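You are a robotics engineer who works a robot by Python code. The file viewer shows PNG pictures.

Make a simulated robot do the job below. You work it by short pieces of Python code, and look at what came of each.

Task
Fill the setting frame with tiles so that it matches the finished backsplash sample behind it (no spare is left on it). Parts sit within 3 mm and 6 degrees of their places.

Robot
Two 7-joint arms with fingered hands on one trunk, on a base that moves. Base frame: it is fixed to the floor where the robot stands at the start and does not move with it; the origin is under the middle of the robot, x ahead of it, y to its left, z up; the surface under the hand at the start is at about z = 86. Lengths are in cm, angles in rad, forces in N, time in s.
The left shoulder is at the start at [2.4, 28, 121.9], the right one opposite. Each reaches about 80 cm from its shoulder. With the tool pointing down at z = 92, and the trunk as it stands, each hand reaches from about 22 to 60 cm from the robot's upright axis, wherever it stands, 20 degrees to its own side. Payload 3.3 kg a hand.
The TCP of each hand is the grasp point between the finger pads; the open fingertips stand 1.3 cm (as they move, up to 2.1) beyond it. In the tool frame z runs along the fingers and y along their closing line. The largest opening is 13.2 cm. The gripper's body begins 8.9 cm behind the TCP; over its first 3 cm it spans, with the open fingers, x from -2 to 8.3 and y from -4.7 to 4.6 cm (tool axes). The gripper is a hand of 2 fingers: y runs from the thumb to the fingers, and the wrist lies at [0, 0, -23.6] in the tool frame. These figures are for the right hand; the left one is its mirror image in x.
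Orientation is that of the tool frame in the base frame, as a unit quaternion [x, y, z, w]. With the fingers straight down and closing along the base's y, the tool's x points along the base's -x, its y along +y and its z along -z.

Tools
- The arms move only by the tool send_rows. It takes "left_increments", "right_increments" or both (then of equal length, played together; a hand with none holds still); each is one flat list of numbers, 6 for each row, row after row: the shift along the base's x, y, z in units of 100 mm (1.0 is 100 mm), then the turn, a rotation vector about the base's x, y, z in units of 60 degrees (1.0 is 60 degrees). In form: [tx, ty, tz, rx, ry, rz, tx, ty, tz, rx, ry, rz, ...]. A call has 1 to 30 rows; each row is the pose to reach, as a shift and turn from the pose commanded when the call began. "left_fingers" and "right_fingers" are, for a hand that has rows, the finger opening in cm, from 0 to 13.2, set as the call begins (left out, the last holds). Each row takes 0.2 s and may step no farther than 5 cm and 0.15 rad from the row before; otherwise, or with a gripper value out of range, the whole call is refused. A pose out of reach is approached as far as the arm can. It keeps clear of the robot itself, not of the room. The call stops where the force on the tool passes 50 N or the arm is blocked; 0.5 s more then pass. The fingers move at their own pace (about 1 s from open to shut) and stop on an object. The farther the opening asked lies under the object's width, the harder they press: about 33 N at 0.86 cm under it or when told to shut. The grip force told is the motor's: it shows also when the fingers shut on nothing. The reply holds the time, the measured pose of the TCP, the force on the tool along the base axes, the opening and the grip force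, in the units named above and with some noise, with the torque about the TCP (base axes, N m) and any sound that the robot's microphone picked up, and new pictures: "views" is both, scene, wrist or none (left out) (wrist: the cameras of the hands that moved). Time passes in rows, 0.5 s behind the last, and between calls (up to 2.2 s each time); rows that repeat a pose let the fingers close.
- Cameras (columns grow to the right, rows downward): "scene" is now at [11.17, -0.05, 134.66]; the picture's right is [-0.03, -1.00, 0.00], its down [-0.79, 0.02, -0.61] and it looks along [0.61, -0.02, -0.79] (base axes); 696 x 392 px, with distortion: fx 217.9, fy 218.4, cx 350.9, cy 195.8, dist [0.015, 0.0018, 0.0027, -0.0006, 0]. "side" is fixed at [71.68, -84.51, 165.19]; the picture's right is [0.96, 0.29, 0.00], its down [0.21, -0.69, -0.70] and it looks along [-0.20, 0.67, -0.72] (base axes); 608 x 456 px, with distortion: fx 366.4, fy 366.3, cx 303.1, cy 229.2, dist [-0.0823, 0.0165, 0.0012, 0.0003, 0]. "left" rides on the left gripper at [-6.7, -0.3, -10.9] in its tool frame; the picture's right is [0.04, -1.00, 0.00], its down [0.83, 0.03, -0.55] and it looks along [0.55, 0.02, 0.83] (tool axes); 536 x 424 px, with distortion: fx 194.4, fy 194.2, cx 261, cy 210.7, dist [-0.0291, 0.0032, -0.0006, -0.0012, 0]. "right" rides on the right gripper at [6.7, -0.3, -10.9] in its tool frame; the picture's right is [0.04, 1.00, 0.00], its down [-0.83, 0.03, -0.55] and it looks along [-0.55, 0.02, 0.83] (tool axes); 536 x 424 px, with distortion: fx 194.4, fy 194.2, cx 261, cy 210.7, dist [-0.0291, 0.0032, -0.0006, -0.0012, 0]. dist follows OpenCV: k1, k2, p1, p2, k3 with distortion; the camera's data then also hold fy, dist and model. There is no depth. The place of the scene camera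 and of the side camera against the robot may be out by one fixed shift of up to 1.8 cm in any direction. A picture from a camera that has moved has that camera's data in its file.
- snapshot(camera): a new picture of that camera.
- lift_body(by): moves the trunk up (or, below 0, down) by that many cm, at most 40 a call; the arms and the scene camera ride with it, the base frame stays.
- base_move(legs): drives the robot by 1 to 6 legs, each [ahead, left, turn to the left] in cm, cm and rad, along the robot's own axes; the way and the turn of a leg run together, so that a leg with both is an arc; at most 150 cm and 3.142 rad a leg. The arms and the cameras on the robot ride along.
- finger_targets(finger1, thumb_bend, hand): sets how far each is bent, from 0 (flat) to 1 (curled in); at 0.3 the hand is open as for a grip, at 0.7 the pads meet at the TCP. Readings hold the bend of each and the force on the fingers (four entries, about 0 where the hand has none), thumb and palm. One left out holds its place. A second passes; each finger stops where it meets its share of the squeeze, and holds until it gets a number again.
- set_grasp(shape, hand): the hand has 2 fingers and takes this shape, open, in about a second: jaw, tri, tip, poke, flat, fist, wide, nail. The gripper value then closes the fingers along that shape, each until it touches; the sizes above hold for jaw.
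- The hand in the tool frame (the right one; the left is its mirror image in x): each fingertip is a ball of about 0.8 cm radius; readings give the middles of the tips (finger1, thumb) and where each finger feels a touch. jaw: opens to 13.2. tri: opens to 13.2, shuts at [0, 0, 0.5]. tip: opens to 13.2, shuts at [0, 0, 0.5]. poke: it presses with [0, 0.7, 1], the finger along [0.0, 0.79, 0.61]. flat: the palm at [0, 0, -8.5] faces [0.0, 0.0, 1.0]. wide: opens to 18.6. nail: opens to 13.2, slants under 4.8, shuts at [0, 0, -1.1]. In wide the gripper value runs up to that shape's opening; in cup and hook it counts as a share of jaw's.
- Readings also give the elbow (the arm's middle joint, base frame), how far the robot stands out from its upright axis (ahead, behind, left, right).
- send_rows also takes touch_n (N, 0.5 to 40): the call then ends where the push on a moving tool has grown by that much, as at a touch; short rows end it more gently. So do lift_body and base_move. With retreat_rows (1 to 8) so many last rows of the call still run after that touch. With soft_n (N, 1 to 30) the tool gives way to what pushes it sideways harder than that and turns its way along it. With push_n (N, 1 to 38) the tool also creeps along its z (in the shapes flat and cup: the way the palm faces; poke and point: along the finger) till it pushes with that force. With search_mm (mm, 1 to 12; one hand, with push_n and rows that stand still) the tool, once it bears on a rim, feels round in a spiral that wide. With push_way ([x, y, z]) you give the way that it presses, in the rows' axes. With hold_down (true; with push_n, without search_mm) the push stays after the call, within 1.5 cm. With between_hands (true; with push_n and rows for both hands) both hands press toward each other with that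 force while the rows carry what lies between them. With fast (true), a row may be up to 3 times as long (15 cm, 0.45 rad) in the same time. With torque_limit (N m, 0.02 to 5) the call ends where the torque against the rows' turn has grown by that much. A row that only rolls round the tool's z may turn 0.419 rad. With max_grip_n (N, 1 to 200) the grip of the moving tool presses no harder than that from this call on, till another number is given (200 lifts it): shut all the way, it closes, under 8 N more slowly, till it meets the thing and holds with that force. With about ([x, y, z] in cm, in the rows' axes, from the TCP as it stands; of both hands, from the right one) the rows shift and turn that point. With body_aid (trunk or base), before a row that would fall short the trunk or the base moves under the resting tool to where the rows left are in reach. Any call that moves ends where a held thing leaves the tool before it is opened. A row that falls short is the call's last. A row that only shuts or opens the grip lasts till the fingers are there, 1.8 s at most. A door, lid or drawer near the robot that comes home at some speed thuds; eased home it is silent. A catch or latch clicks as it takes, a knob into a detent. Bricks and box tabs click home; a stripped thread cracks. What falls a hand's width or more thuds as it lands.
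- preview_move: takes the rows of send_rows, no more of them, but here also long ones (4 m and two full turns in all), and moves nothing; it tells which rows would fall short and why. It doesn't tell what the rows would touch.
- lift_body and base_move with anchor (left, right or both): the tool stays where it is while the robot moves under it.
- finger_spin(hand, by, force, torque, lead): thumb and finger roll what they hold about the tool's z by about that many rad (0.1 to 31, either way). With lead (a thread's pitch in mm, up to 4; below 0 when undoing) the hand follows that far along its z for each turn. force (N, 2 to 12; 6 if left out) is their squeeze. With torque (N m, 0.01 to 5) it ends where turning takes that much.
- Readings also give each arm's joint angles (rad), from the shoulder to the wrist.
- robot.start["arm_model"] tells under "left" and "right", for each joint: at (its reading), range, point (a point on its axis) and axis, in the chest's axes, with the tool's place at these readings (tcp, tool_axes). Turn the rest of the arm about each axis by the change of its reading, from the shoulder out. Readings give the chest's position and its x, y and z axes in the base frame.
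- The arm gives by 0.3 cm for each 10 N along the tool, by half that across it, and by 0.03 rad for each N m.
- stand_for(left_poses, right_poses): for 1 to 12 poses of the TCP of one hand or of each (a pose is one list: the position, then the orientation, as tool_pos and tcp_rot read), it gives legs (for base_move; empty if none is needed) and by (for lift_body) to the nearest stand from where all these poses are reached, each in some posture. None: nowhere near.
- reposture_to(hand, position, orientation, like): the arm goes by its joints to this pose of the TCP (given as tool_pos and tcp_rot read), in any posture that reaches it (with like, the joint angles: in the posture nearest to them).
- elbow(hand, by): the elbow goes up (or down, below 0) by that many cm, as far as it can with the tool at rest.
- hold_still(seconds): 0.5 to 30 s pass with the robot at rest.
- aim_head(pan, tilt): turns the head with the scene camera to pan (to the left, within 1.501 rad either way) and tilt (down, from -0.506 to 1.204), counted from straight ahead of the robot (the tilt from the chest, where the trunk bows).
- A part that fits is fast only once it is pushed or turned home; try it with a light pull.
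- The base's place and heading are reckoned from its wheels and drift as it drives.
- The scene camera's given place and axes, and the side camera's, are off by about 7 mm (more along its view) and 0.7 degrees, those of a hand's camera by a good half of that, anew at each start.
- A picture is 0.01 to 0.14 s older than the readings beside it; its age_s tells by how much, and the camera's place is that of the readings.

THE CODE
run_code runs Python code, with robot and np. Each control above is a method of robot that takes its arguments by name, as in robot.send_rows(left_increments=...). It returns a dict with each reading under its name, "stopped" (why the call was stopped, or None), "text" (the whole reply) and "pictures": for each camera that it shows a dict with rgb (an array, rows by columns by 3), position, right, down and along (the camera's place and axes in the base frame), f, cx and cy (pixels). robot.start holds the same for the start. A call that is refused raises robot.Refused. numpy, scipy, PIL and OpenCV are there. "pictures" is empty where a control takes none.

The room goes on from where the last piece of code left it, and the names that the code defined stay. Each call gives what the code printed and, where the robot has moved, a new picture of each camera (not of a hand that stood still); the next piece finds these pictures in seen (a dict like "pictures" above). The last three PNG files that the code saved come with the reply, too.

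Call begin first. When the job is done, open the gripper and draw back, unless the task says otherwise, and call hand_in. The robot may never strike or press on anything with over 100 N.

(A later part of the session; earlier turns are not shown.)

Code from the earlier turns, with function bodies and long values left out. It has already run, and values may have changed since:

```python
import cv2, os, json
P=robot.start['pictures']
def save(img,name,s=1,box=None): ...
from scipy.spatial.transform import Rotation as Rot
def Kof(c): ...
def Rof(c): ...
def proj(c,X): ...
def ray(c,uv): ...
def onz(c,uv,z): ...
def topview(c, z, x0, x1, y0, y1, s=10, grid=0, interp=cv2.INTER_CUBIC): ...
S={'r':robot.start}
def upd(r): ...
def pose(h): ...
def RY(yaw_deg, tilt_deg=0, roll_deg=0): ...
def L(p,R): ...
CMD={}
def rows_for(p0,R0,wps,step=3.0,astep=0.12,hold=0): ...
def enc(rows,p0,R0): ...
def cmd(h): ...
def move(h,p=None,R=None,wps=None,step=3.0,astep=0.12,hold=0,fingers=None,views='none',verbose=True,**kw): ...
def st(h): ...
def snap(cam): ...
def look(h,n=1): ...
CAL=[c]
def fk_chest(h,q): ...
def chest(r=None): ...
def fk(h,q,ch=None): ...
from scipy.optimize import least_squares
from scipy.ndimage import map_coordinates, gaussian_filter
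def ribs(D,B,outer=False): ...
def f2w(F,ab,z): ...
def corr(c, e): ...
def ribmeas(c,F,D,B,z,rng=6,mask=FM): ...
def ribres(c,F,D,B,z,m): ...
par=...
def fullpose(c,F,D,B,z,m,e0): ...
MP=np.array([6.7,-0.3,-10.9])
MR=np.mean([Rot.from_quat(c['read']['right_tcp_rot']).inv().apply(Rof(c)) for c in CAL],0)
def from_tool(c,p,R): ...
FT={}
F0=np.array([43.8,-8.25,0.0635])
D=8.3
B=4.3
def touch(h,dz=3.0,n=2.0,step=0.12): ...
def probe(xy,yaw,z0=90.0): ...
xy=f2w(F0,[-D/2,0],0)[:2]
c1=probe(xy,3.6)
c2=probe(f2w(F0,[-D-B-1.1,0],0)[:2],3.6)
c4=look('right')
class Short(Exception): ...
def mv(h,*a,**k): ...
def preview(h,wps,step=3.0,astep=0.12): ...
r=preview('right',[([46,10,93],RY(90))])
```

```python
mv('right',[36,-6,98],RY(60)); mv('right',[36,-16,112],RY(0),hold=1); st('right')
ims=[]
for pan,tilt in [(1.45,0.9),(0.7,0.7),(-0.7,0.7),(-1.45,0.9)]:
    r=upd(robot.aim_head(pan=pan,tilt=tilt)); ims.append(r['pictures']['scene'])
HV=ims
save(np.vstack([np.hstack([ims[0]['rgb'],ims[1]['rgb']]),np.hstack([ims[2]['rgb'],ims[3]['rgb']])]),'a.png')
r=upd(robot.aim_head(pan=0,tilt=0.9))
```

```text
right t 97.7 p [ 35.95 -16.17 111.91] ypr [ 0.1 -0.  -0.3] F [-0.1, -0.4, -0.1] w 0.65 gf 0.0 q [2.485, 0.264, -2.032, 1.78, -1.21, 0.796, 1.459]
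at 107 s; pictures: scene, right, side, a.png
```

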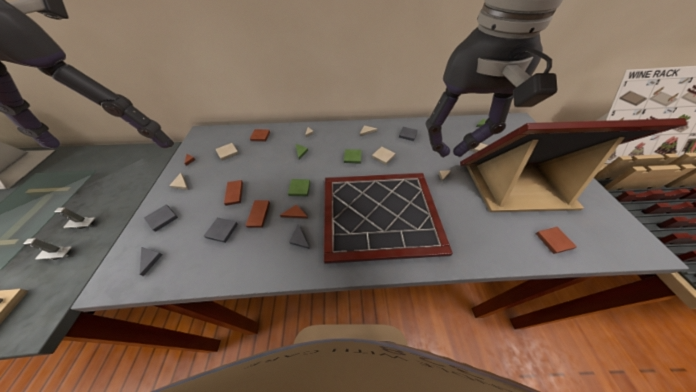

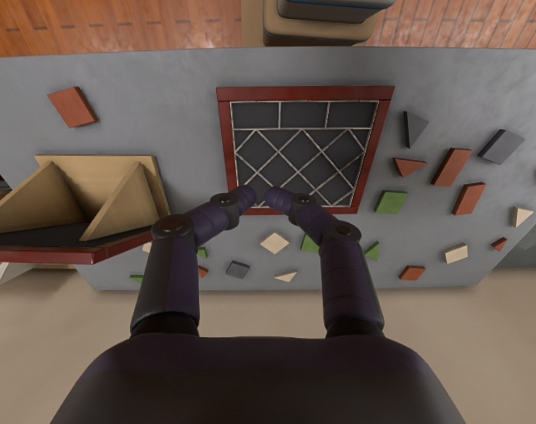

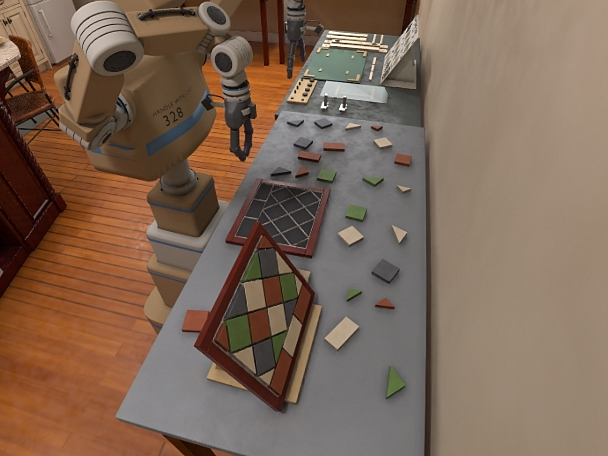

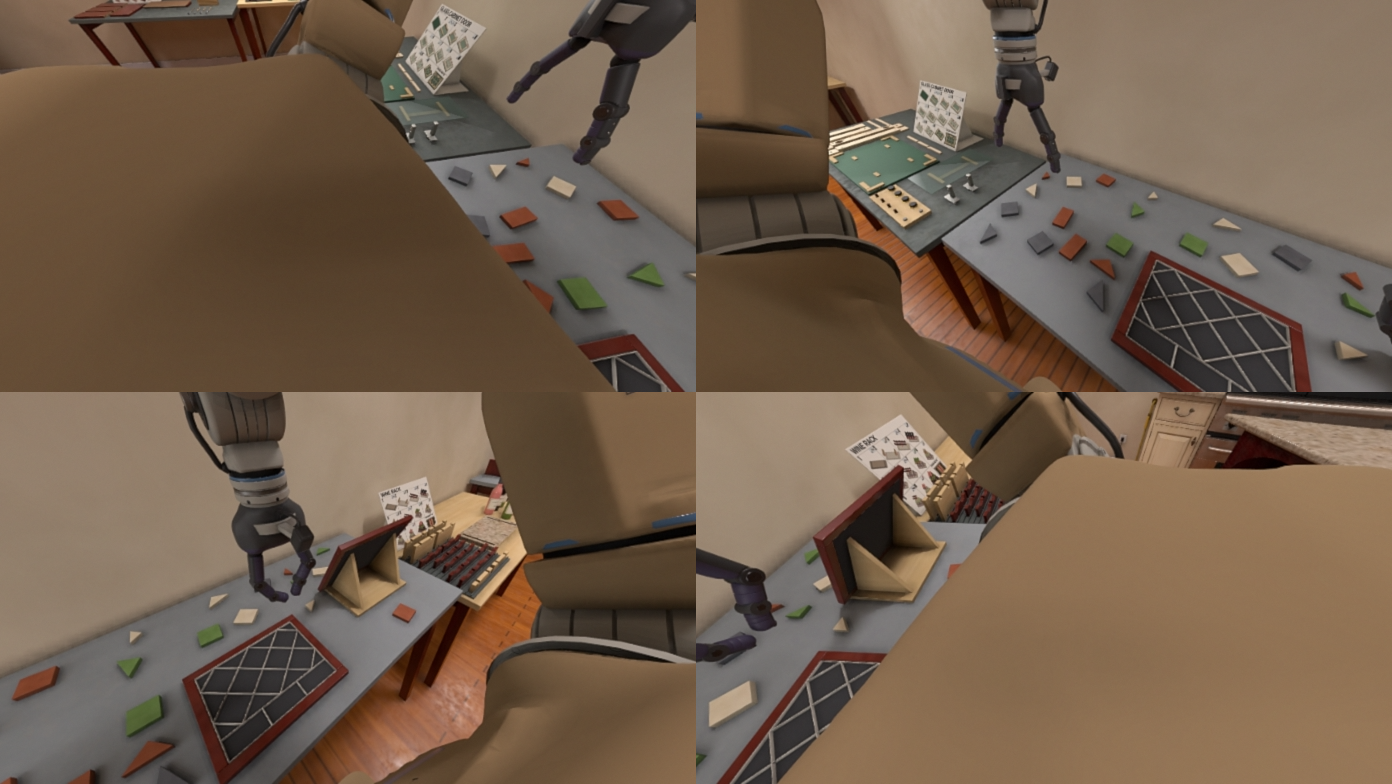

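```python
np.set_printoptions(suppress=True,linewidth=200)
sc=P['scene']
print('leg feet',onz(sc,[[257,322],[252,333],[218,342],[215,353],[471,301],[474,310],[505,311],[511,321]],0).round(1))
def tri(obs):
    A=np.zeros((3,3)); b=np.zeros(3)
    for c,uv in obs:
        d=ray(c,uv)[0]; M=np.eye(3)-np.outer(d,d); A+=M; b+=M@np.asarray(c['position'])
    X=np.linalg.solve(A,b)
    return X,[np.round(proj(c,X)[0]-uv,1) for c,uv in obs]
rc=corr(seen['right'],par[6:]); r0=corr(P['right'],par[6:]); sd=seen['side']
print('easel top left corner',tri([(rc,[93,262]),(sd,[257,222])]))
print('easel top left corner',tri([(seen['scene'],[527,123]),(sd,[257,222])]))
print('easel top right corner',tri([(seen['scene'],[690,119]),(sd,[195,346])]))
print('easel bottom left',tri([(seen['scene'],[460,164]),(sd,[315,293])]))
print('table edge',onz(rc,[[0,57],[300,47],[535,48]],85.6).round(1),onz(rc,[[92,291],[300,289],[480,285]],85.6).round(1))
print('column',tri([(rc,[265,44]),(seen['scene'],[392,326])]),tri([(rc,[366,42]),(seen['scene'],[301,326])]))
save(seen['side']['rgb'],'a.png',4,(40,0,320,340))
save(CAL[6]['rgb'],'b.png',4,(100,220,400,350))
save(CAL[4]['rgb'],'c.png',4,(330,0,536,300))
```

```text
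leg feet [[ 31.9  49.4   0. ]
 [ 27.1  50.8   0. ]
 [ 23.9  67.    0. ]
 [ 19.5  66.9   0. ]
 [ 38.9 -69.1   0. ]
 [ 34.4 -69.1   0. ]
 [ 33.6 -85.9   0. ]
 [ 28.8 -86.8   0. ]]
easel top left corner (array([ 45.91001934, -33.80673927, 109.6572943 ]), [array([1.8, 1.6]), array([-1.1,  0.5])])
easel top left corner (array([ 47.05265071, -33.66319607, 110.55004225]), [array([4.1, 3.1]), array([ 3.8, -1.9])])
easel top right corner (array([ 48.12076879, -63.39291832, 110.78599297]), [array([6.8, 1.3]), array([ 4.9, -0.9])])
easel bottom left (array([ 59.77398391, -33.31575103,  88.46761875]), [array([0.8, 0.8]), array([ 1.1, -0.6])])
table edge [[ 26.8 -58.2  85.6]
 [ 23.7 -10.7  85.6]
 [ 21.2  26.5  85.6]] [[ 89.6 -70.4  85.6]
 [ 84.3  -0.9  85.6]
 [ 80.6  60.1  85.6]]
column (array([ 20.8481262 , -14.27468263,  56.11053954]), [array([5.3, 5.1]), array([5.4, 3.8])]) (array([19.73263941, 12.6406426 , 59.10693257]), [array([7.2, 8.2]), array([7.1, 6.8])])
at 107 s; pictures: a.png, b.png, c.png
```

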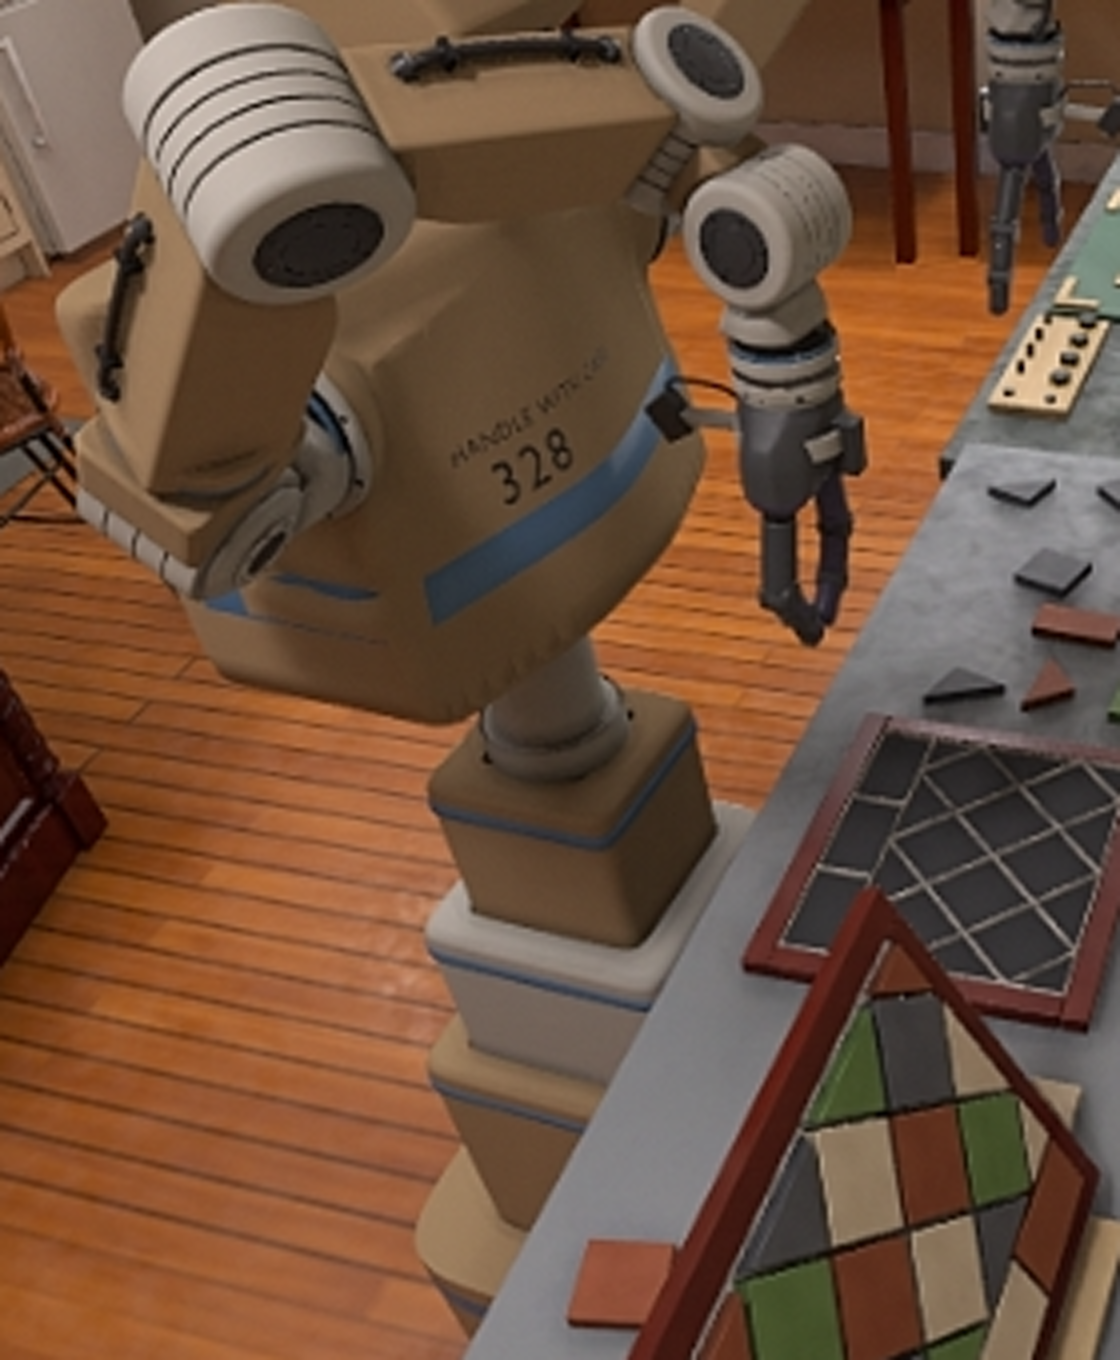

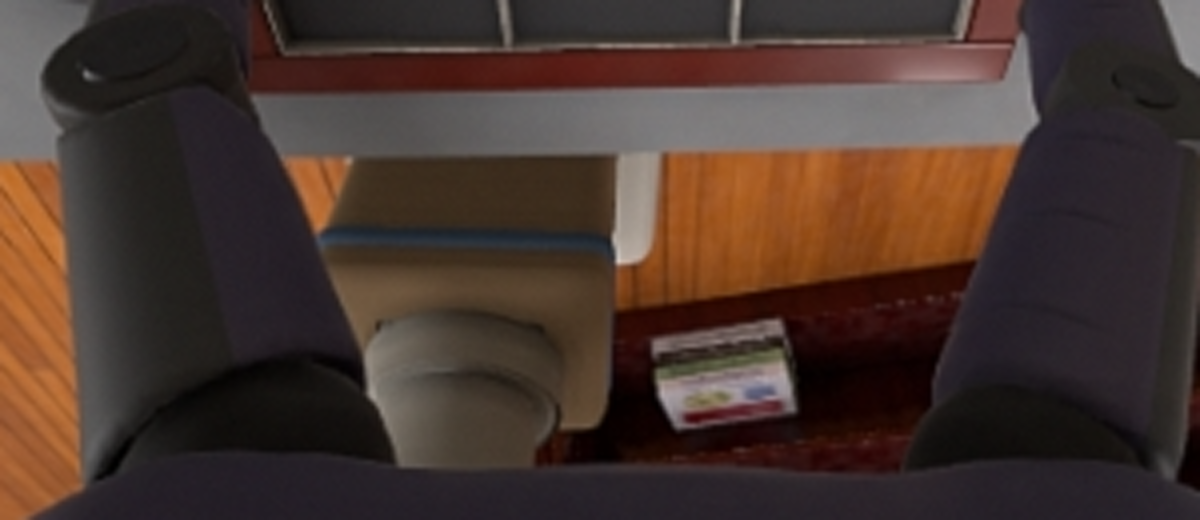

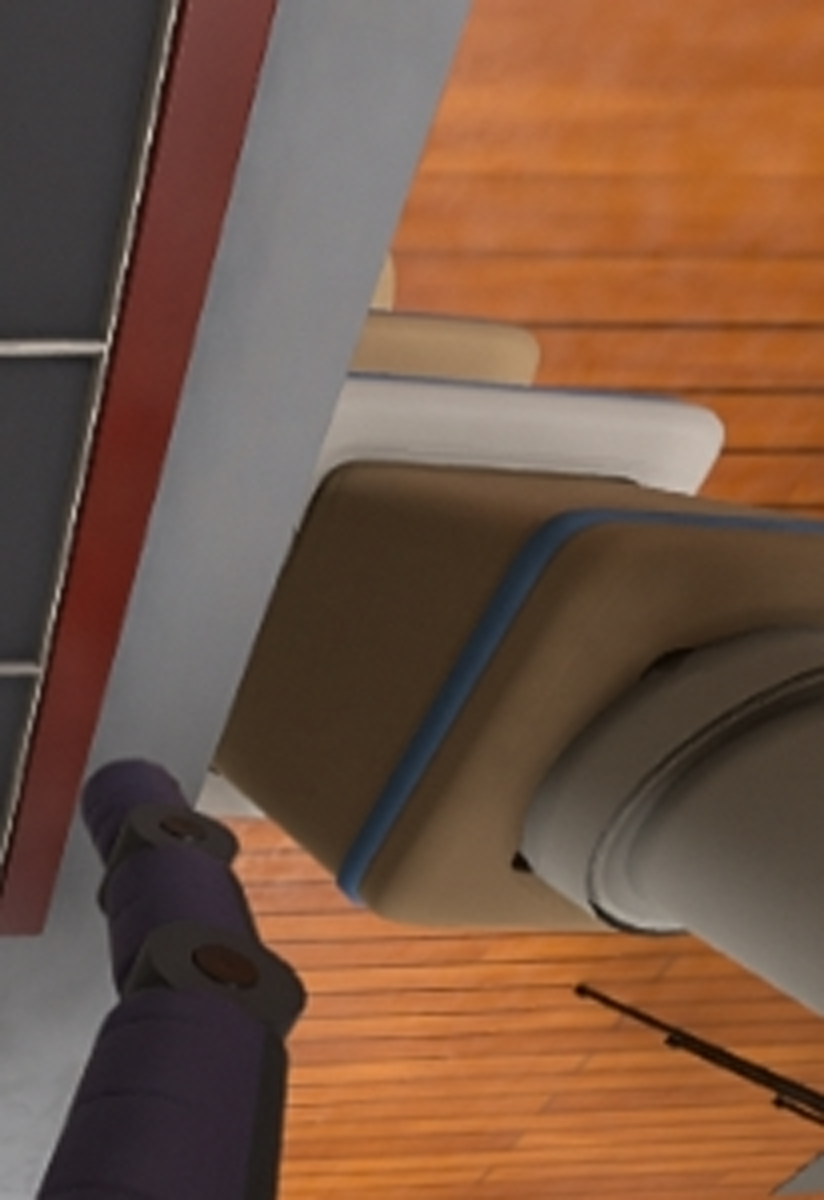

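```python
print('cabinet',onz(seen['side'],[[66,205],[0,290]],0).round(1))
print(onz(sc,[[301,326],[350,323],[392,326]],25).round(1))
print(preview('left',[([18,46,112],RY(45))])['text'])
mv('left',[18,46,112],RY(45),hold=1); st('left')
cl=look('left'); save(cl['rgb'],'a.png',2.5)
print(S['r']['stands out'])
```

```text
cabinet [[-139.6   44.5    0. ]
 [-125.8  -26.1    0. ]]
[[ 25.9  20.9  25. ]
 [ 26.3  -0.3  25. ]
 [ 24.7 -18.5  25. ]]
left hand would fall short: row 4, 5, 6, 7, 8 (row 4: joint 1, 5 at its end (1 is at the shoulder); short by 1.9 cm and 0.07 rad; another posture of the arm reaches the last pose; with body_aid the robot looks for a place from which the rows are in reach)
left fingertips at the last pose, as now bent (base frame): [[12.6, 51.2, 111.6], [23.1, 40.6, 111.6]]
  ! left stopped: None err [ 9.55 -7.97  1.76] 0.458
Traceback (most recent call last):
  File "code17", line 5, in <module>
    mv('left',[18,46,112],RY(45),hold=1); st('left')
    ~~^^^^^^^^^^^^^^^^^^^^^^^^^^^^^^^^^^
  File "code14", line 6, in mv
    if h not in CMD: raise Short(r['text'][:600])
                     ^^^^^^^^^^^^^^^^^^^^^^^^^^^^
Short: time: 108.5
left_tool_pos: [27.55, 38.03, 113.76]
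left_tcp_rot: [-0.163, 0.987, 0.0, -0.002]
left_force: [0.0, 0.2, 0.4]
left_ft_torque: [0.0, 0.02, -0.02]
left_gripper_width: 13.21
left_finger_force: 0.1
left_shape: jaw
left_bend: [0.3, 0.3]
left_finger forces: [0.0, 0.0, 0.0, 0.0, 0.0, 0.0]
left_fingertips: [[-0.09, 7.48, 0.53], [0.0, -7.5, 0.5]]
left_joint angles: [2.957, 0.846, -2.433, 2.121, -1.484, 0.806, -1.888]
left_elbow: [8.58, 48.81, 141.7]
left hand out of reach, approached as far as the arm can: row 4 (row 4: joint 1, 5 at its end (1 is at the shoulder); short by 1.8 cm and 0.07 r
at 109 s; pictures: scene, left, side
```

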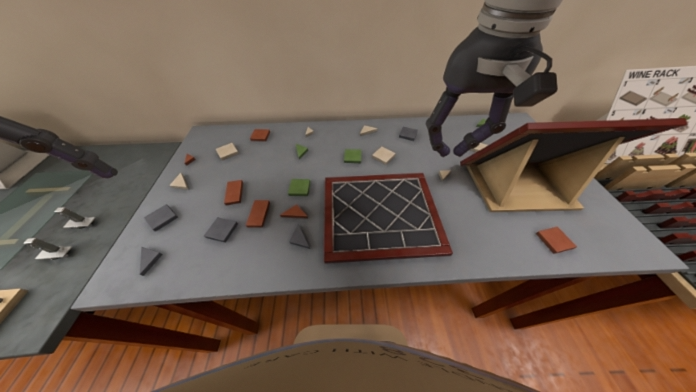

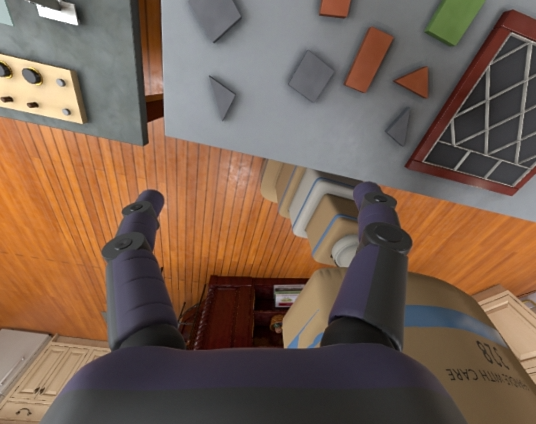

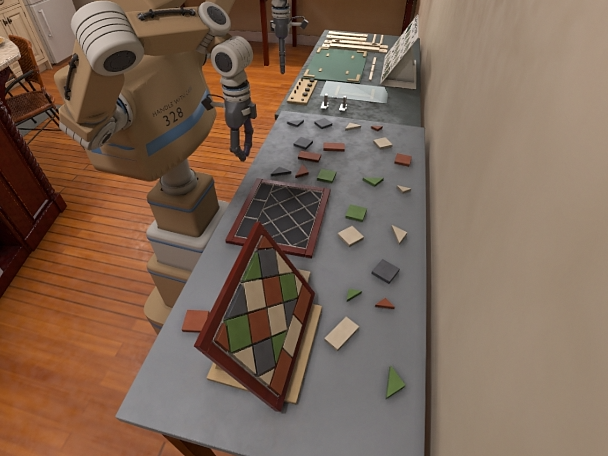

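```python
FW=np.array([0.6,2.0,3.5,5.4,13.2])
FL=np.array([[[243,197],[225,201],[171,227]],[[233,196],[214,201],[159,229]],[[223,196],[204,203],[150,231]],[[210,196],[191,203],[139,233]],[[153,194],[143,203],[135,237]]],float)
FR=np.array([[[278,198],[304,201],[343,232]],[[288,198],[314,202],[355,236]],[[298,199],[324,203],[364,238]],[[311,199],[338,205],[375,242]],[[363,201],[372,209],[384,245]]],float)
def fmask(c,pad=3):
    h=c['hand']; w=c['read'][h+'_gripper_width']
    m=np.zeros((424,536),np.uint8)
    A=(FL,FR) if h=='right' else (FLl,FRl)
    for T,base,rs in [(A[0],(160,335) if h=='right' else (148,345),(13,19,26,40)),(A[1],(358,335) if h=='right' else (362,345),(13,17,24,38))]:
        pts=[[np.interp(w,FW,T[:,k,j]) for j in(0,1)] for k in range(3)]+[base]
        for k in range(3):
            an=np.linspace(0,6.28,24); cc=np.c_[np.cos(an),np.sin(an)]
            hull=cv2.convexHull(np.vstack([pts[k]+cc*(rs[k]+pad),pts[k+1]+cc*(rs[k+1]+pad)]).astype(np.int32))
            cv2.fillConvexPoly(m,hull,1)
    cv2.fillPoly(m,[np.array([[35,424],[105,332],[415,332],[480,424]])],1)
    return m
C2=CAL+[c1,c2,c4]
for it,rng in enumerate([7,5,5]):
    MS=[ribmeas(corr(c,par[6:]),par[:3],par[3],4.3,par[5],rng+(3 if i>9 else 0),fmask(c,8)) for i,c in enumerate(C2)]
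    fun=lambda p:np.concatenate([ribres(corr(c,p[6:]),p[:3],p[3],4.3,p[5],m) for c,m in zip(C2,MS)]+[[p[4]-4.3]])
    s=least_squares(fun,par,loss='soft_l1',f_scale=0.7); par=s.x
print(par.round(4),np.sqrt(np.mean(s.fun**2)))
rowsA=[];
for c,m in zip(C2,MS):
    s=fullpose(c,par[:3],par[3],4.3,par[5],m,par[6:]); cc=corr(c,s.x); print(s.x.round(3),np.sqrt(np.mean(s.fun**2)).round(2),len(m))
    sg=ribs(par[3],4.3)[m[:,0].astype(int)]; ab=sg[:,0]+(sg[:,1]-sg[:,0])*m[:,1:2]; X=f2w(par[:3],ab,par[5])
    t=f2w(par[:3],sg[:,1],0)-f2w(par[:3],sg[:,0],0); t/=np.linalg.norm(t,axis=1,keepdims=True); nn=np.c_[-t[:,1],t[:,0],0*t[:,0]]
    a=np.abs(((proj(cc,X+0.01*nn)-proj(cc,X))*m[:,4:6]).sum(1))/0.01; b=np.abs(((proj(cc,X+[0,0,0.01])-proj(cc,X))*m[:,4:6]).sum(1))/0.01
    rowsA.append(np.c_[a,b,m[:,6]])
A=np.vstack(rowsA); A=A[A[:,0]>9]
for lo,hi in [(0,.05),(.05,.15),(.15,.25),(.25,.4),(.4,.6),(.6,.8),(.8,1.1)]:
    k=(A[:,1]/A[:,0]>=lo)&(A[:,1]/A[:,0]<hi)
    if k.sum(): print(lo,hi,k.sum(),np.mean(A[k,1]/A[k,0]).round(2),np.median(A[k,2]/A[k,0]).round(3),np.median(A[k,2]).round(1))
im=c1['rgb'].copy(); im[fmask(c1)>0]//=2
im2=FT['jaw',5.4]['rgb'].copy(); im2[fmask(FT['jaw',5.4])>0,2]=120
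save(np.hstack([im,im2]),'a.png',1.5)
save(c2['rgb'],'b.png',5,(120,110,420,300))
```

```text
[43.7912 -8.2125  0.0662  8.3322  4.3    86.5721 -0.1642  0.4477 -0.8607 -0.0023  0.0135 -0.0025] 0.4781770829233872
[-0.083  0.363 -0.929 -0.007  0.011 -0.003] 0.1 160
[-0.1    0.316 -0.892 -0.009  0.012 -0.005] 0.17 150
[-0.007  0.393 -1.033 -0.01   0.007 -0.005] 0.28 150
[-0.081  0.585 -0.821  0.003  0.012 -0.002] 0.14 146
[-0.029  0.391 -0.834 -0.002  0.01  -0.005] 0.17 140
[-0.038  0.448 -0.714  0.002  0.007 -0.006] 0.23 150
[-0.087  0.589 -0.749  0.001  0.012 -0.005] 0.23 152
[-0.135  0.603 -0.767  0.004  0.012 -0.002] 0.14 151
[-0.155  0.25  -0.934 -0.012  0.014 -0.003] 0.2 150
[-0.251  0.406 -0.923 -0.004  0.017 -0.003] 0.21 142
[-0.031  0.403 -0.839 -0.006  0.005 -0.006] 0.48 98
[-0.273  0.277 -0.637 -0.009  0.013 -0.008] 0.34 64
[-0.059  0.455 -0.803  0.001  0.007 -0.007] 0.18 77
0 0.05 152 0.03 0.268 3.1
0.05 0.15 189 0.1 0.287 3.2
0.15 0.25 194 0.21 0.307 3.4
0.25 0.4 116 0.3 0.342 3.7
0.4 0.6 61 0.44 0.404 4.3
0.6 0.8 22 0.64 0.478 4.9
0.8 1.1 3 1.07 0.633 5.8
at 109 s; pictures: a.png, b.png
```

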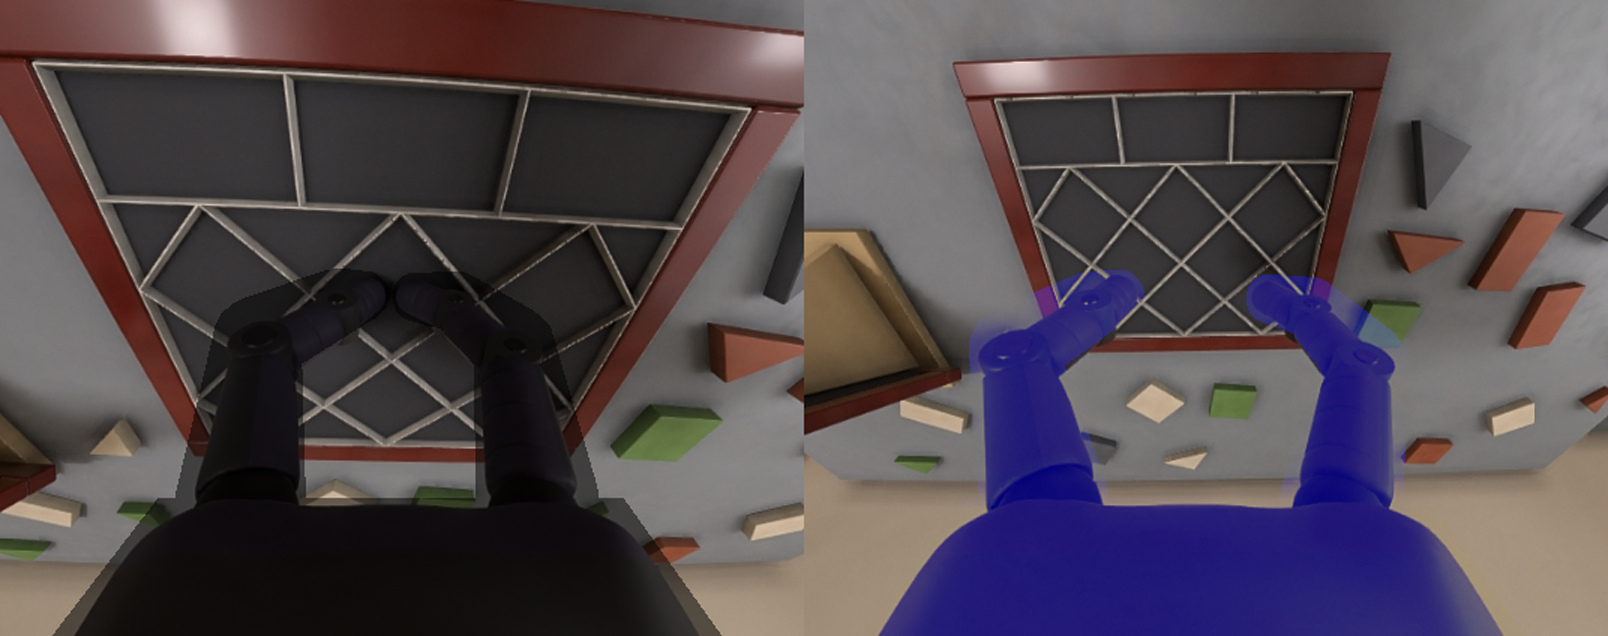

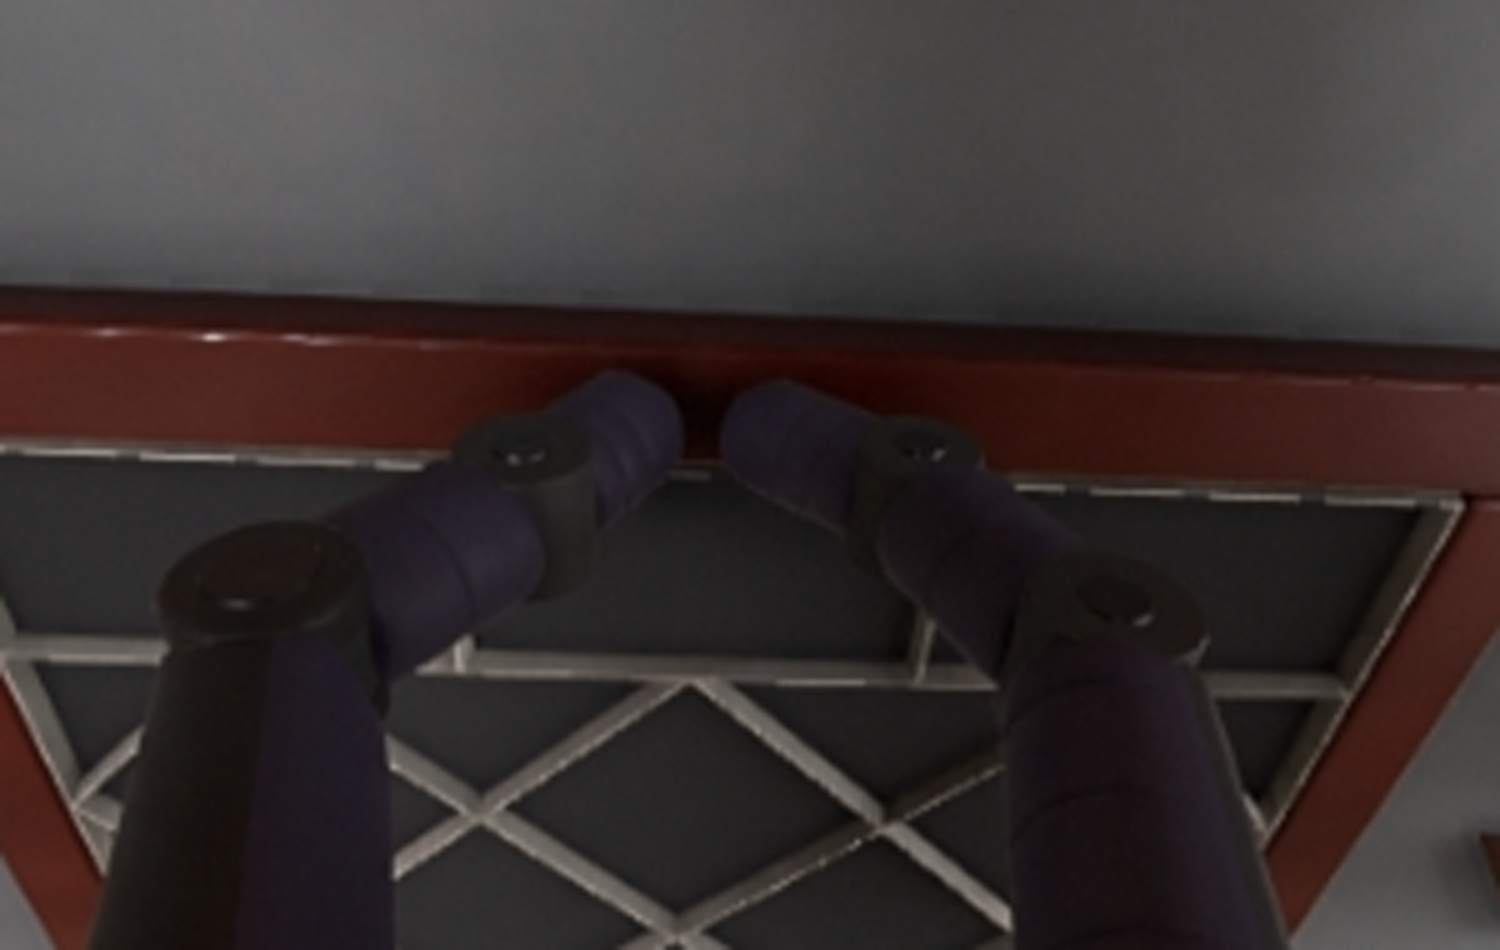

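```python
E={'right':par[6:].copy()}
mv('right',[30,-30,105],RY(0),fingers=8.0); mv('right',[31,-48,95],RY(0),hold=2); st('right')
T1=[look('right')]
mv('right',[31,-47,93],RY(50),hold=2); st('right'); T1.append(look('right'))
mv('right',[31,-49,93],RY(-40),hold=2); st('right'); T1.append(look('right'))
save(np.hstack([c['rgb'][:300,80:440] for c in T1]),'a.png',1.5)
save(np.hstack([topview(corr(c,E['right']),86.9,26,41,-56,-41,35,2) for c in T1]),'b.png')
```

```text
right t 113.5 p [ 31.   -47.99  95.04] ypr [-0.  -0.1 -0.3] F [-0.8, 0.4, 0.1] w 7.8 gf 0.0 q [2.452, 1.215, -2.522, 1.937, -1.361, 0.199, 0.607]
right t 115.6 p [ 30.9  -47.15  92.94] ypr [50.  -0.2 -0.1] F [0.1, 0.1, -0.1] w 7.8 gf 0.2 q [2.299, 1.237, -2.398, 1.95, -1.354, 0.143, -0.234]
right t 119.3 p [ 31.08 -49.04  93.17] ypr [-40.1   0.2  -0.2] F [0.0, 0.0, -0.8] w 7.8 gf 0.1 q [2.194, 1.285, -2.257, 1.864, -1.429, 0.122, 1.232]
at 119 s; pictures: scene, right, side, a.png, b.png
```

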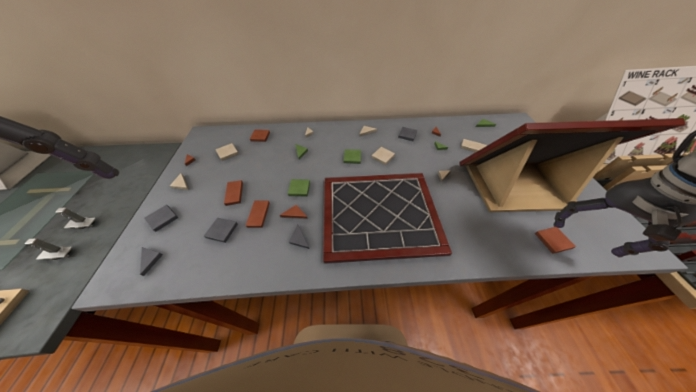

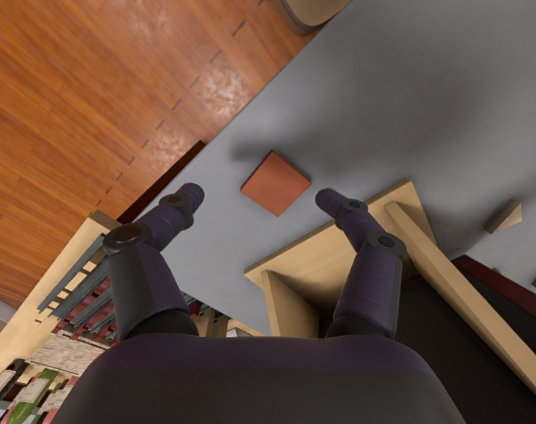

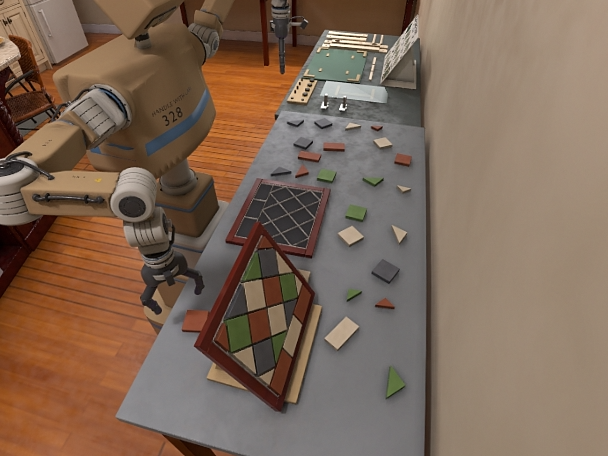

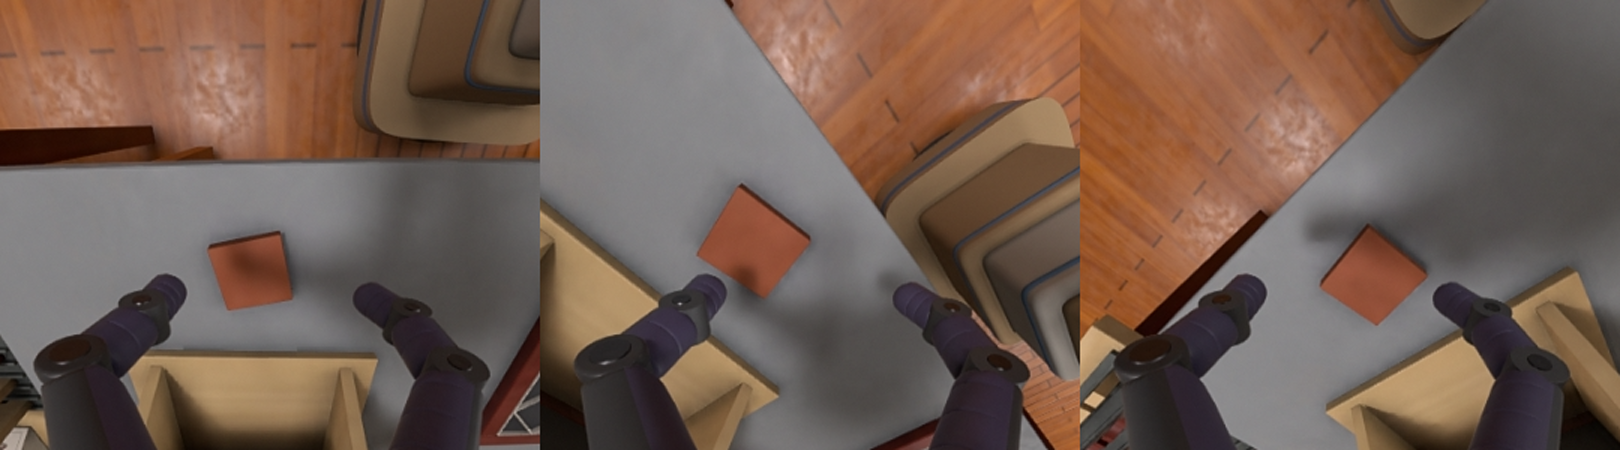

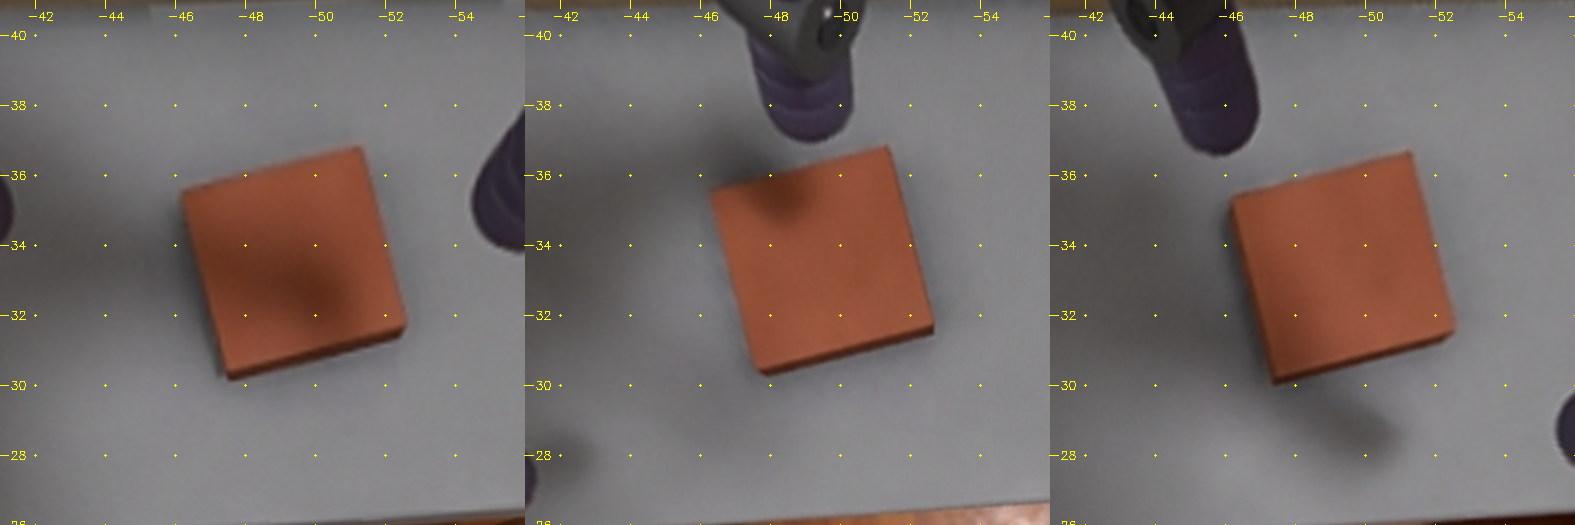

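```python
def shape(kind,dim=None):
    # polygon, counter-clockwise, about its centroid. triangles: right angle points along +x
    d=DIM[kind] if dim is None else dim
    if kind=='sq': h=d[0]/2; return np.array([[h,h],[-h,h],[-h,-h],[h,-h]])
    if kind=='re': a,b=d[0]/2,d[1]/2; return np.array([[a,b],[-a,b],[-a,-b],[a,-b]])
    H=d[0]/2; return np.array([[2*H/3,0],[-H/3,H],[-H/3,-H]])
DIM={'sq':[5.3],'re':[3.7,7.75],'bt':[6.9],'st':[4.5]}; TH=1.2
def tile_pts(poly,T,th=None):
    # T: x,y,yaw,ztop,[rx,ry]
    th=TH if th is None else th
    R=Rot.from_euler('z',T[2])
    if len(T)>4: R=Rot.from_rotvec([T[4],T[5],0])*R
    o=np.array([T[0],T[1],T[3]])
    return R.apply(np.c_[poly,np.zeros(len(poly))])+o, R.apply(np.c_[poly,np.full(len(poly),-th)])+o
def vis_edges(c,poly,T,th=None,minpx=2.5,bottom=True):
    top,bot=tile_pts(poly,T,th); n=len(poly); ed=[]; cp=np.asarray(c['position']); up=top[0]-bot[0]
    vis=[np.dot(np.cross(top[(i+1)%n]-top[i],up),cp-top[i])>0 for i in range(n)]
    for i in range(n):
        j=(i+1)%n
        if not vis[i]: ed.append((i,j,1)); continue
        u=proj(c,[top[i],top[j],bot[i],bot[j]]); d=u[1]-u[0]; d/=np.linalg.norm(d)+1e-9
        m=(u[2]+u[3]-u[0]-u[1])/2; gap=abs(d[0]*m[1]-d[1]*m[0])
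        if gap>minpx:
            ed.append((i,j,0))
            if bottom: ed.append((n+i,n+j,2))
        elif bottom and gap<0.7: ed.append((n+i,n+j,2))
    return ed
def edgemeas(c,poly,T,rng,th=None,mask=None,bottom=True,minpx=2.5):
    img=c.get('sm')
    if img is None: img=c['sm']=gaussian_filter(np.sqrt(c['rgb'].astype(float)*255),(0.5,0.5,0))
    V=np.vstack(tile_pts(poly,T,th)); out=[]; cen=proj(c,V.mean(0))[0]
    for (i,j,k) in vis_edges(c,poly,T,th,minpx,bottom):
        u=proj(c,V[[i,j]]); Lp=np.linalg.norm(u[1]-u[0]); ns=int(np.clip(Lp/3,3,24))
        for t in np.linspace(0.12,0.88,ns):
            uv=proj(c,[V[i]+(V[j]-V[i])*t,V[i]+(V[j]-V[i])*(t+.01)]); u=uv[0]
            if not(4<u[0]<c['rgb'].shape[1]-4 and 4<u[1]<c['rgb'].shape[0]-4): continue
            if mask is not None and mask[int(u[1]),int(u[0])]: continue
            d=uv[1]-uv[0]; d/=np.linalg.norm(d); n=np.array([-d[1],d[0]])
            s=np.arange(-rng-1,rng+1.01,0.25)
            pr=np.stack([np.mean([map_coordinates(img[...,ch],[u[1]+s*n[1]+o*d[1],u[0]+s*n[0]+o*d[0]],order=1,mode='nearest') for o in(-1,0,1)],0) for ch in range(3)],1)
            g=pr[4:]-pr[:-4]; lum=g.mean(1,keepdims=True); g=np.sqrt(lum[:,0]**2+6*((g-lum)**2).sum(1)); sg=s[2:-2]
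            pk=[a for a in range(2,len(g)-2) if g[a]>=g[a-1] and g[a]>=g[a+1] and g[a]>2.5]
            if not pk: continue
            a=max(pk,key=lambda a:np.sqrt(g[a])*np.exp(-0.5*(sg[a]/(0.7*rng))**2))
            lo,hi=max(0,a-3),min(len(g),a+4); w=np.clip(g[lo:hi]-0.6*g[a],0,None)
            out.append((i,j,t,*(u+n*(w*sg[lo:hi]).sum()/w.sum()),*n,k,g[a]))
    return np.array(out).reshape(-1,9)
def edgeres(c,poly,T,m,th=None):
    if len(m)==0: return np.zeros(0)
    V=np.vstack(tile_pts(poly,T,th)); a=V[m[:,0].astype(int)]; b=V[m[:,1].astype(int)]
    return ((proj(c,a+(b-a)*m[:,2:3])-m[:,3:5])*m[:,5:7]).sum(1)
def fit_tile(c,kind,T,free=(0,1,2),rngs=(7,4,2.5,1.8),mask='auto',bottom=True,prior=None):
    poly=shape(kind); T=np.array(T,float); free=list(free); T0=T.copy()
    if isinstance(mask,str): mask=fmask(c)
    for rng in rngs:
        m=edgemeas(c,poly,T,rng,mask=mask,bottom=bottom)
        if len(m)<6: return T,9,m
        def fun(x):
            U=T.copy(); U[free]=x; r=edgeres(c,poly,U,m)
            pr=(U-T0)[free]*(0.3 if prior is None else np.asarray(prior)[free])
            return np.r_[r,pr]
        s=least_squares(fun,T[free],loss='cauchy',f_scale=max(0.4,rng/4)); T[free]=s.x
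    return T,float(np.median(np.abs(s.fun[:len(m)]))),m
def draw_tile(c,kind,T,sc=5,half=60,others=(),cen=None,gam=0.75):
    cen=proj(c,[T[0],T[1],T[3]])[0] if cen is None else cen
    x0=int(np.clip(cen[0]-half,0,c['rgb'].shape[1]-2*half)); y0=int(np.clip(cen[1]-half,0,c['rgb'].shape[0]-2*half))
    im=cv2.resize(c['rgb'][y0:y0+2*half,x0:x0+2*half],None,fx=sc,fy=sc,interpolation=cv2.INTER_CUBIC)
    im=(255*(im/255.)**gam).astype(np.uint8)
    for (kd,TT,col) in [(kind,T,(0,255,255))]+list(others):
        poly=shape(kd); V=np.vstack(tile_pts(poly,TT))
        for (i,j,k) in vis_edges(c,poly,TT,minpx=0):
            for u in proj(c,V[i]+np.linspace(0,1,14)[:,None]*(V[j]-V[i])):
                q=((u-[x0,y0]+0.5)*sc); cv2.circle(im,(int(q[0]),int(q[1])),1,col if k<2 else (255,255,0),-1)
    return im
def fit_dims(cs,kind,T,dim,th):
    n=len(cs); Ts=[fit_tile(c,kind,T,rngs=(8,5,3))[0] for c in cs]
    x=np.r_[T[3],th,dim,np.concatenate([t[:3] for t in Ts])]; nd=len(dim)
    def un(x,i): return shape(kind,x[2:2+nd]),np.r_[x[2+nd+3*i:5+nd+3*i],x[0]],x[1]
    for rng in (3,2,1.5,1.5):
        ms=[edgemeas(c,un(x,i)[0],un(x,i)[1],rng,x[1],fmask(c)) for i,c in enumerate(cs)]
        def fun(x):
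            XY=x[2+nd:].reshape(-1,3)
            return np.concatenate([edgeres(c,un(x,i)[0],un(x,i)[1],ms[i],x[1]) for i,c in enumerate(cs)]+[((XY-XY.mean(0))[:,:2]*8).ravel(),[(x[0]-T[3])*20]])
        s=least_squares(fun,x,loss='cauchy',f_scale=0.5); x=s.x
    print(kind,'ztop,th,dims',x[:2+nd].round(3),x[2+nd:].reshape(-1,3).round(2).tolist(),np.median(np.abs(s.fun)).round(2))
    return x
TC=[corr(c,E['right']) for c in T1]
x=fit_dims(TC,'sq',[33.5,-49.4,0.23,86.9],[5.3],1.2)
CC=[corr(c,fullpose(c,par[:3],par[3],4.3,par[5],m,par[6:]).x) for c,m in zip(C2,MS)]
x=fit_dims([CC[i] for i in (1,2,4,8,10)],'sq',[49.9,13.3,0,86.9],[5.3],1.2)
x=fit_dims([CC[i] for i in (0,1,6,7,10,12)],'bt',[41.5,13.1,-0.05,86.9],[6.9],1.2)
x=fit_dims([CC[i] for i in (0,4,7,12)],'re',[41.3,22.4,np.pi/2,86.9],[3.7,7.75],1.2)
T,e,m=fit_tile(CC[10],'sq',[49.9,13.3,0,86.9]); T2,e2,m=fit_tile(CC[10],'bt',[41.5,13.1,-0.05,86.9]); T3,e3,m=fit_tile(TC[1],'sq',[33.5,-49.4,0.23,86.9])
save(np.hstack([draw_tile(CC[10],'sq',T,4),draw_tile(CC[10],'bt',T2,4),draw_tile(TC[1],'sq',T3,4)]),'a.png')
```

```text
sq ztop,th,dims [86.897  2.609  5.327] [[33.61, -49.41, 0.25], [33.62, -49.49, 0.25], [33.43, -49.37, 0.26]] 0.12
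sq ztop,th,dims [86.238  1.072  5.497] [[50.37, 14.61, -0.03], [50.29, 14.47, -0.02], [50.29, 14.59, -0.02], [50.23, 13.99, -0.02], [50.26, 14.42, -0.02]] 0.14
bt ztop,th,dims [86.168  1.104  7.309] [[41.48, 14.47, -0.06], [41.55, 14.51, -0.06], [41.31, 14.44, -0.06], [41.35, 14.43, -0.06], [41.5, 14.42, -0.06], [41.98, 13.93, -0.07]] 0.16
re ztop,th,dims [86.89   1.067  3.871  7.68 ] [[41.2, 23.29, 1.57], [41.28, 23.06, 1.56], [41.32, 23.22, 1.57], [41.22, 22.94, 1.57]] 0.08
at 119 s; pictures: a.png
```

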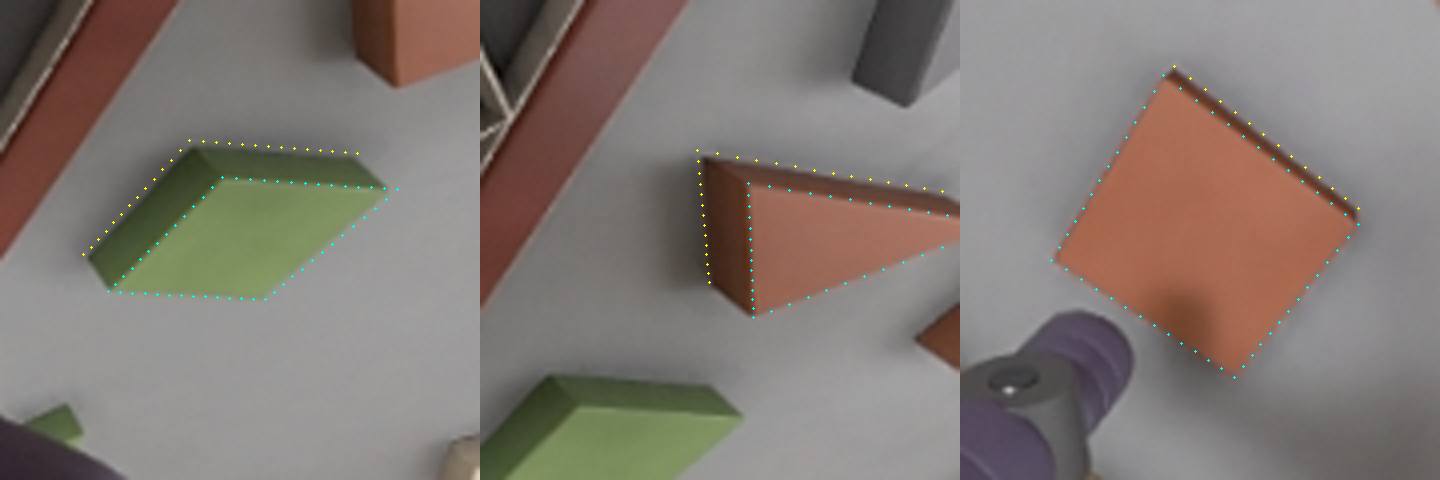

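```python
TH=1.03
def camtool(c):
    # tool pose that belongs to an uncorrected picture
    h=c['hand']; M=MRs[h]; u,_,vt=np.linalg.svd(Rof(c).T@M); R=Rot.from_matrix(u@vt)
    return np.asarray(c['position'])-R.apply(MPs[h]),R
MRs={'right':MR}; MPs={'right':MP}
p,R=camtool(c1); print(p,R.as_quat())
cc=CC[10]
ims=[]
for c in (c1,FT['jaw',5.4],CAL[0],T1[0]):
    p,R=camtool(c); k=corr(c,E['right']); tips=np.array(c['read']['right_fingertips'])
    im=cv2.resize(c['rgb'][160:240,120:400],None,fx=5,fy=5,interpolation=cv2.INTER_CUBIC); im=(255*(im/255.)**0.6).astype(np.uint8)
    for t in tips:
        u=proj(k,p+R.apply(t))[0]; dist=np.dot(p+R.apply(t)-k['position'],k['along'])
        cv2.circle(im,tuple(((u-[120,160]+.5)*5).astype(int).tolist()),int(5*0.8*194.4/dist),(0,255,255),1)
    ims.append(im)
save(np.vstack(ims),'a.png')
X=onz(cc,[[244,197],[277,198]],par[5]-0.22+0.8); print(X, cc['position'])
k=corr(c1,E['right']); Xc=(X-cc['position'])@Rof(cc).T@Rof(k)+k['position']; p,R=camtool(c1); print(R.inv().apply(Xc-p))
```

```text
[39.22234472 -8.7380794  87.33652796] [-0.03256466  0.99946875  0.00078812 -0.00107132]
[[39.41742105 -9.92161274 87.15210479]
 [39.23480518 -7.57830214 87.15210479]] [32.45760331 -9.53645153 99.17212091]
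[[-0.10648581 -1.20646072  0.17172034]
 [-0.07352701  1.14365758  0.15408933]]
at 119 s; pictures: a.png
```

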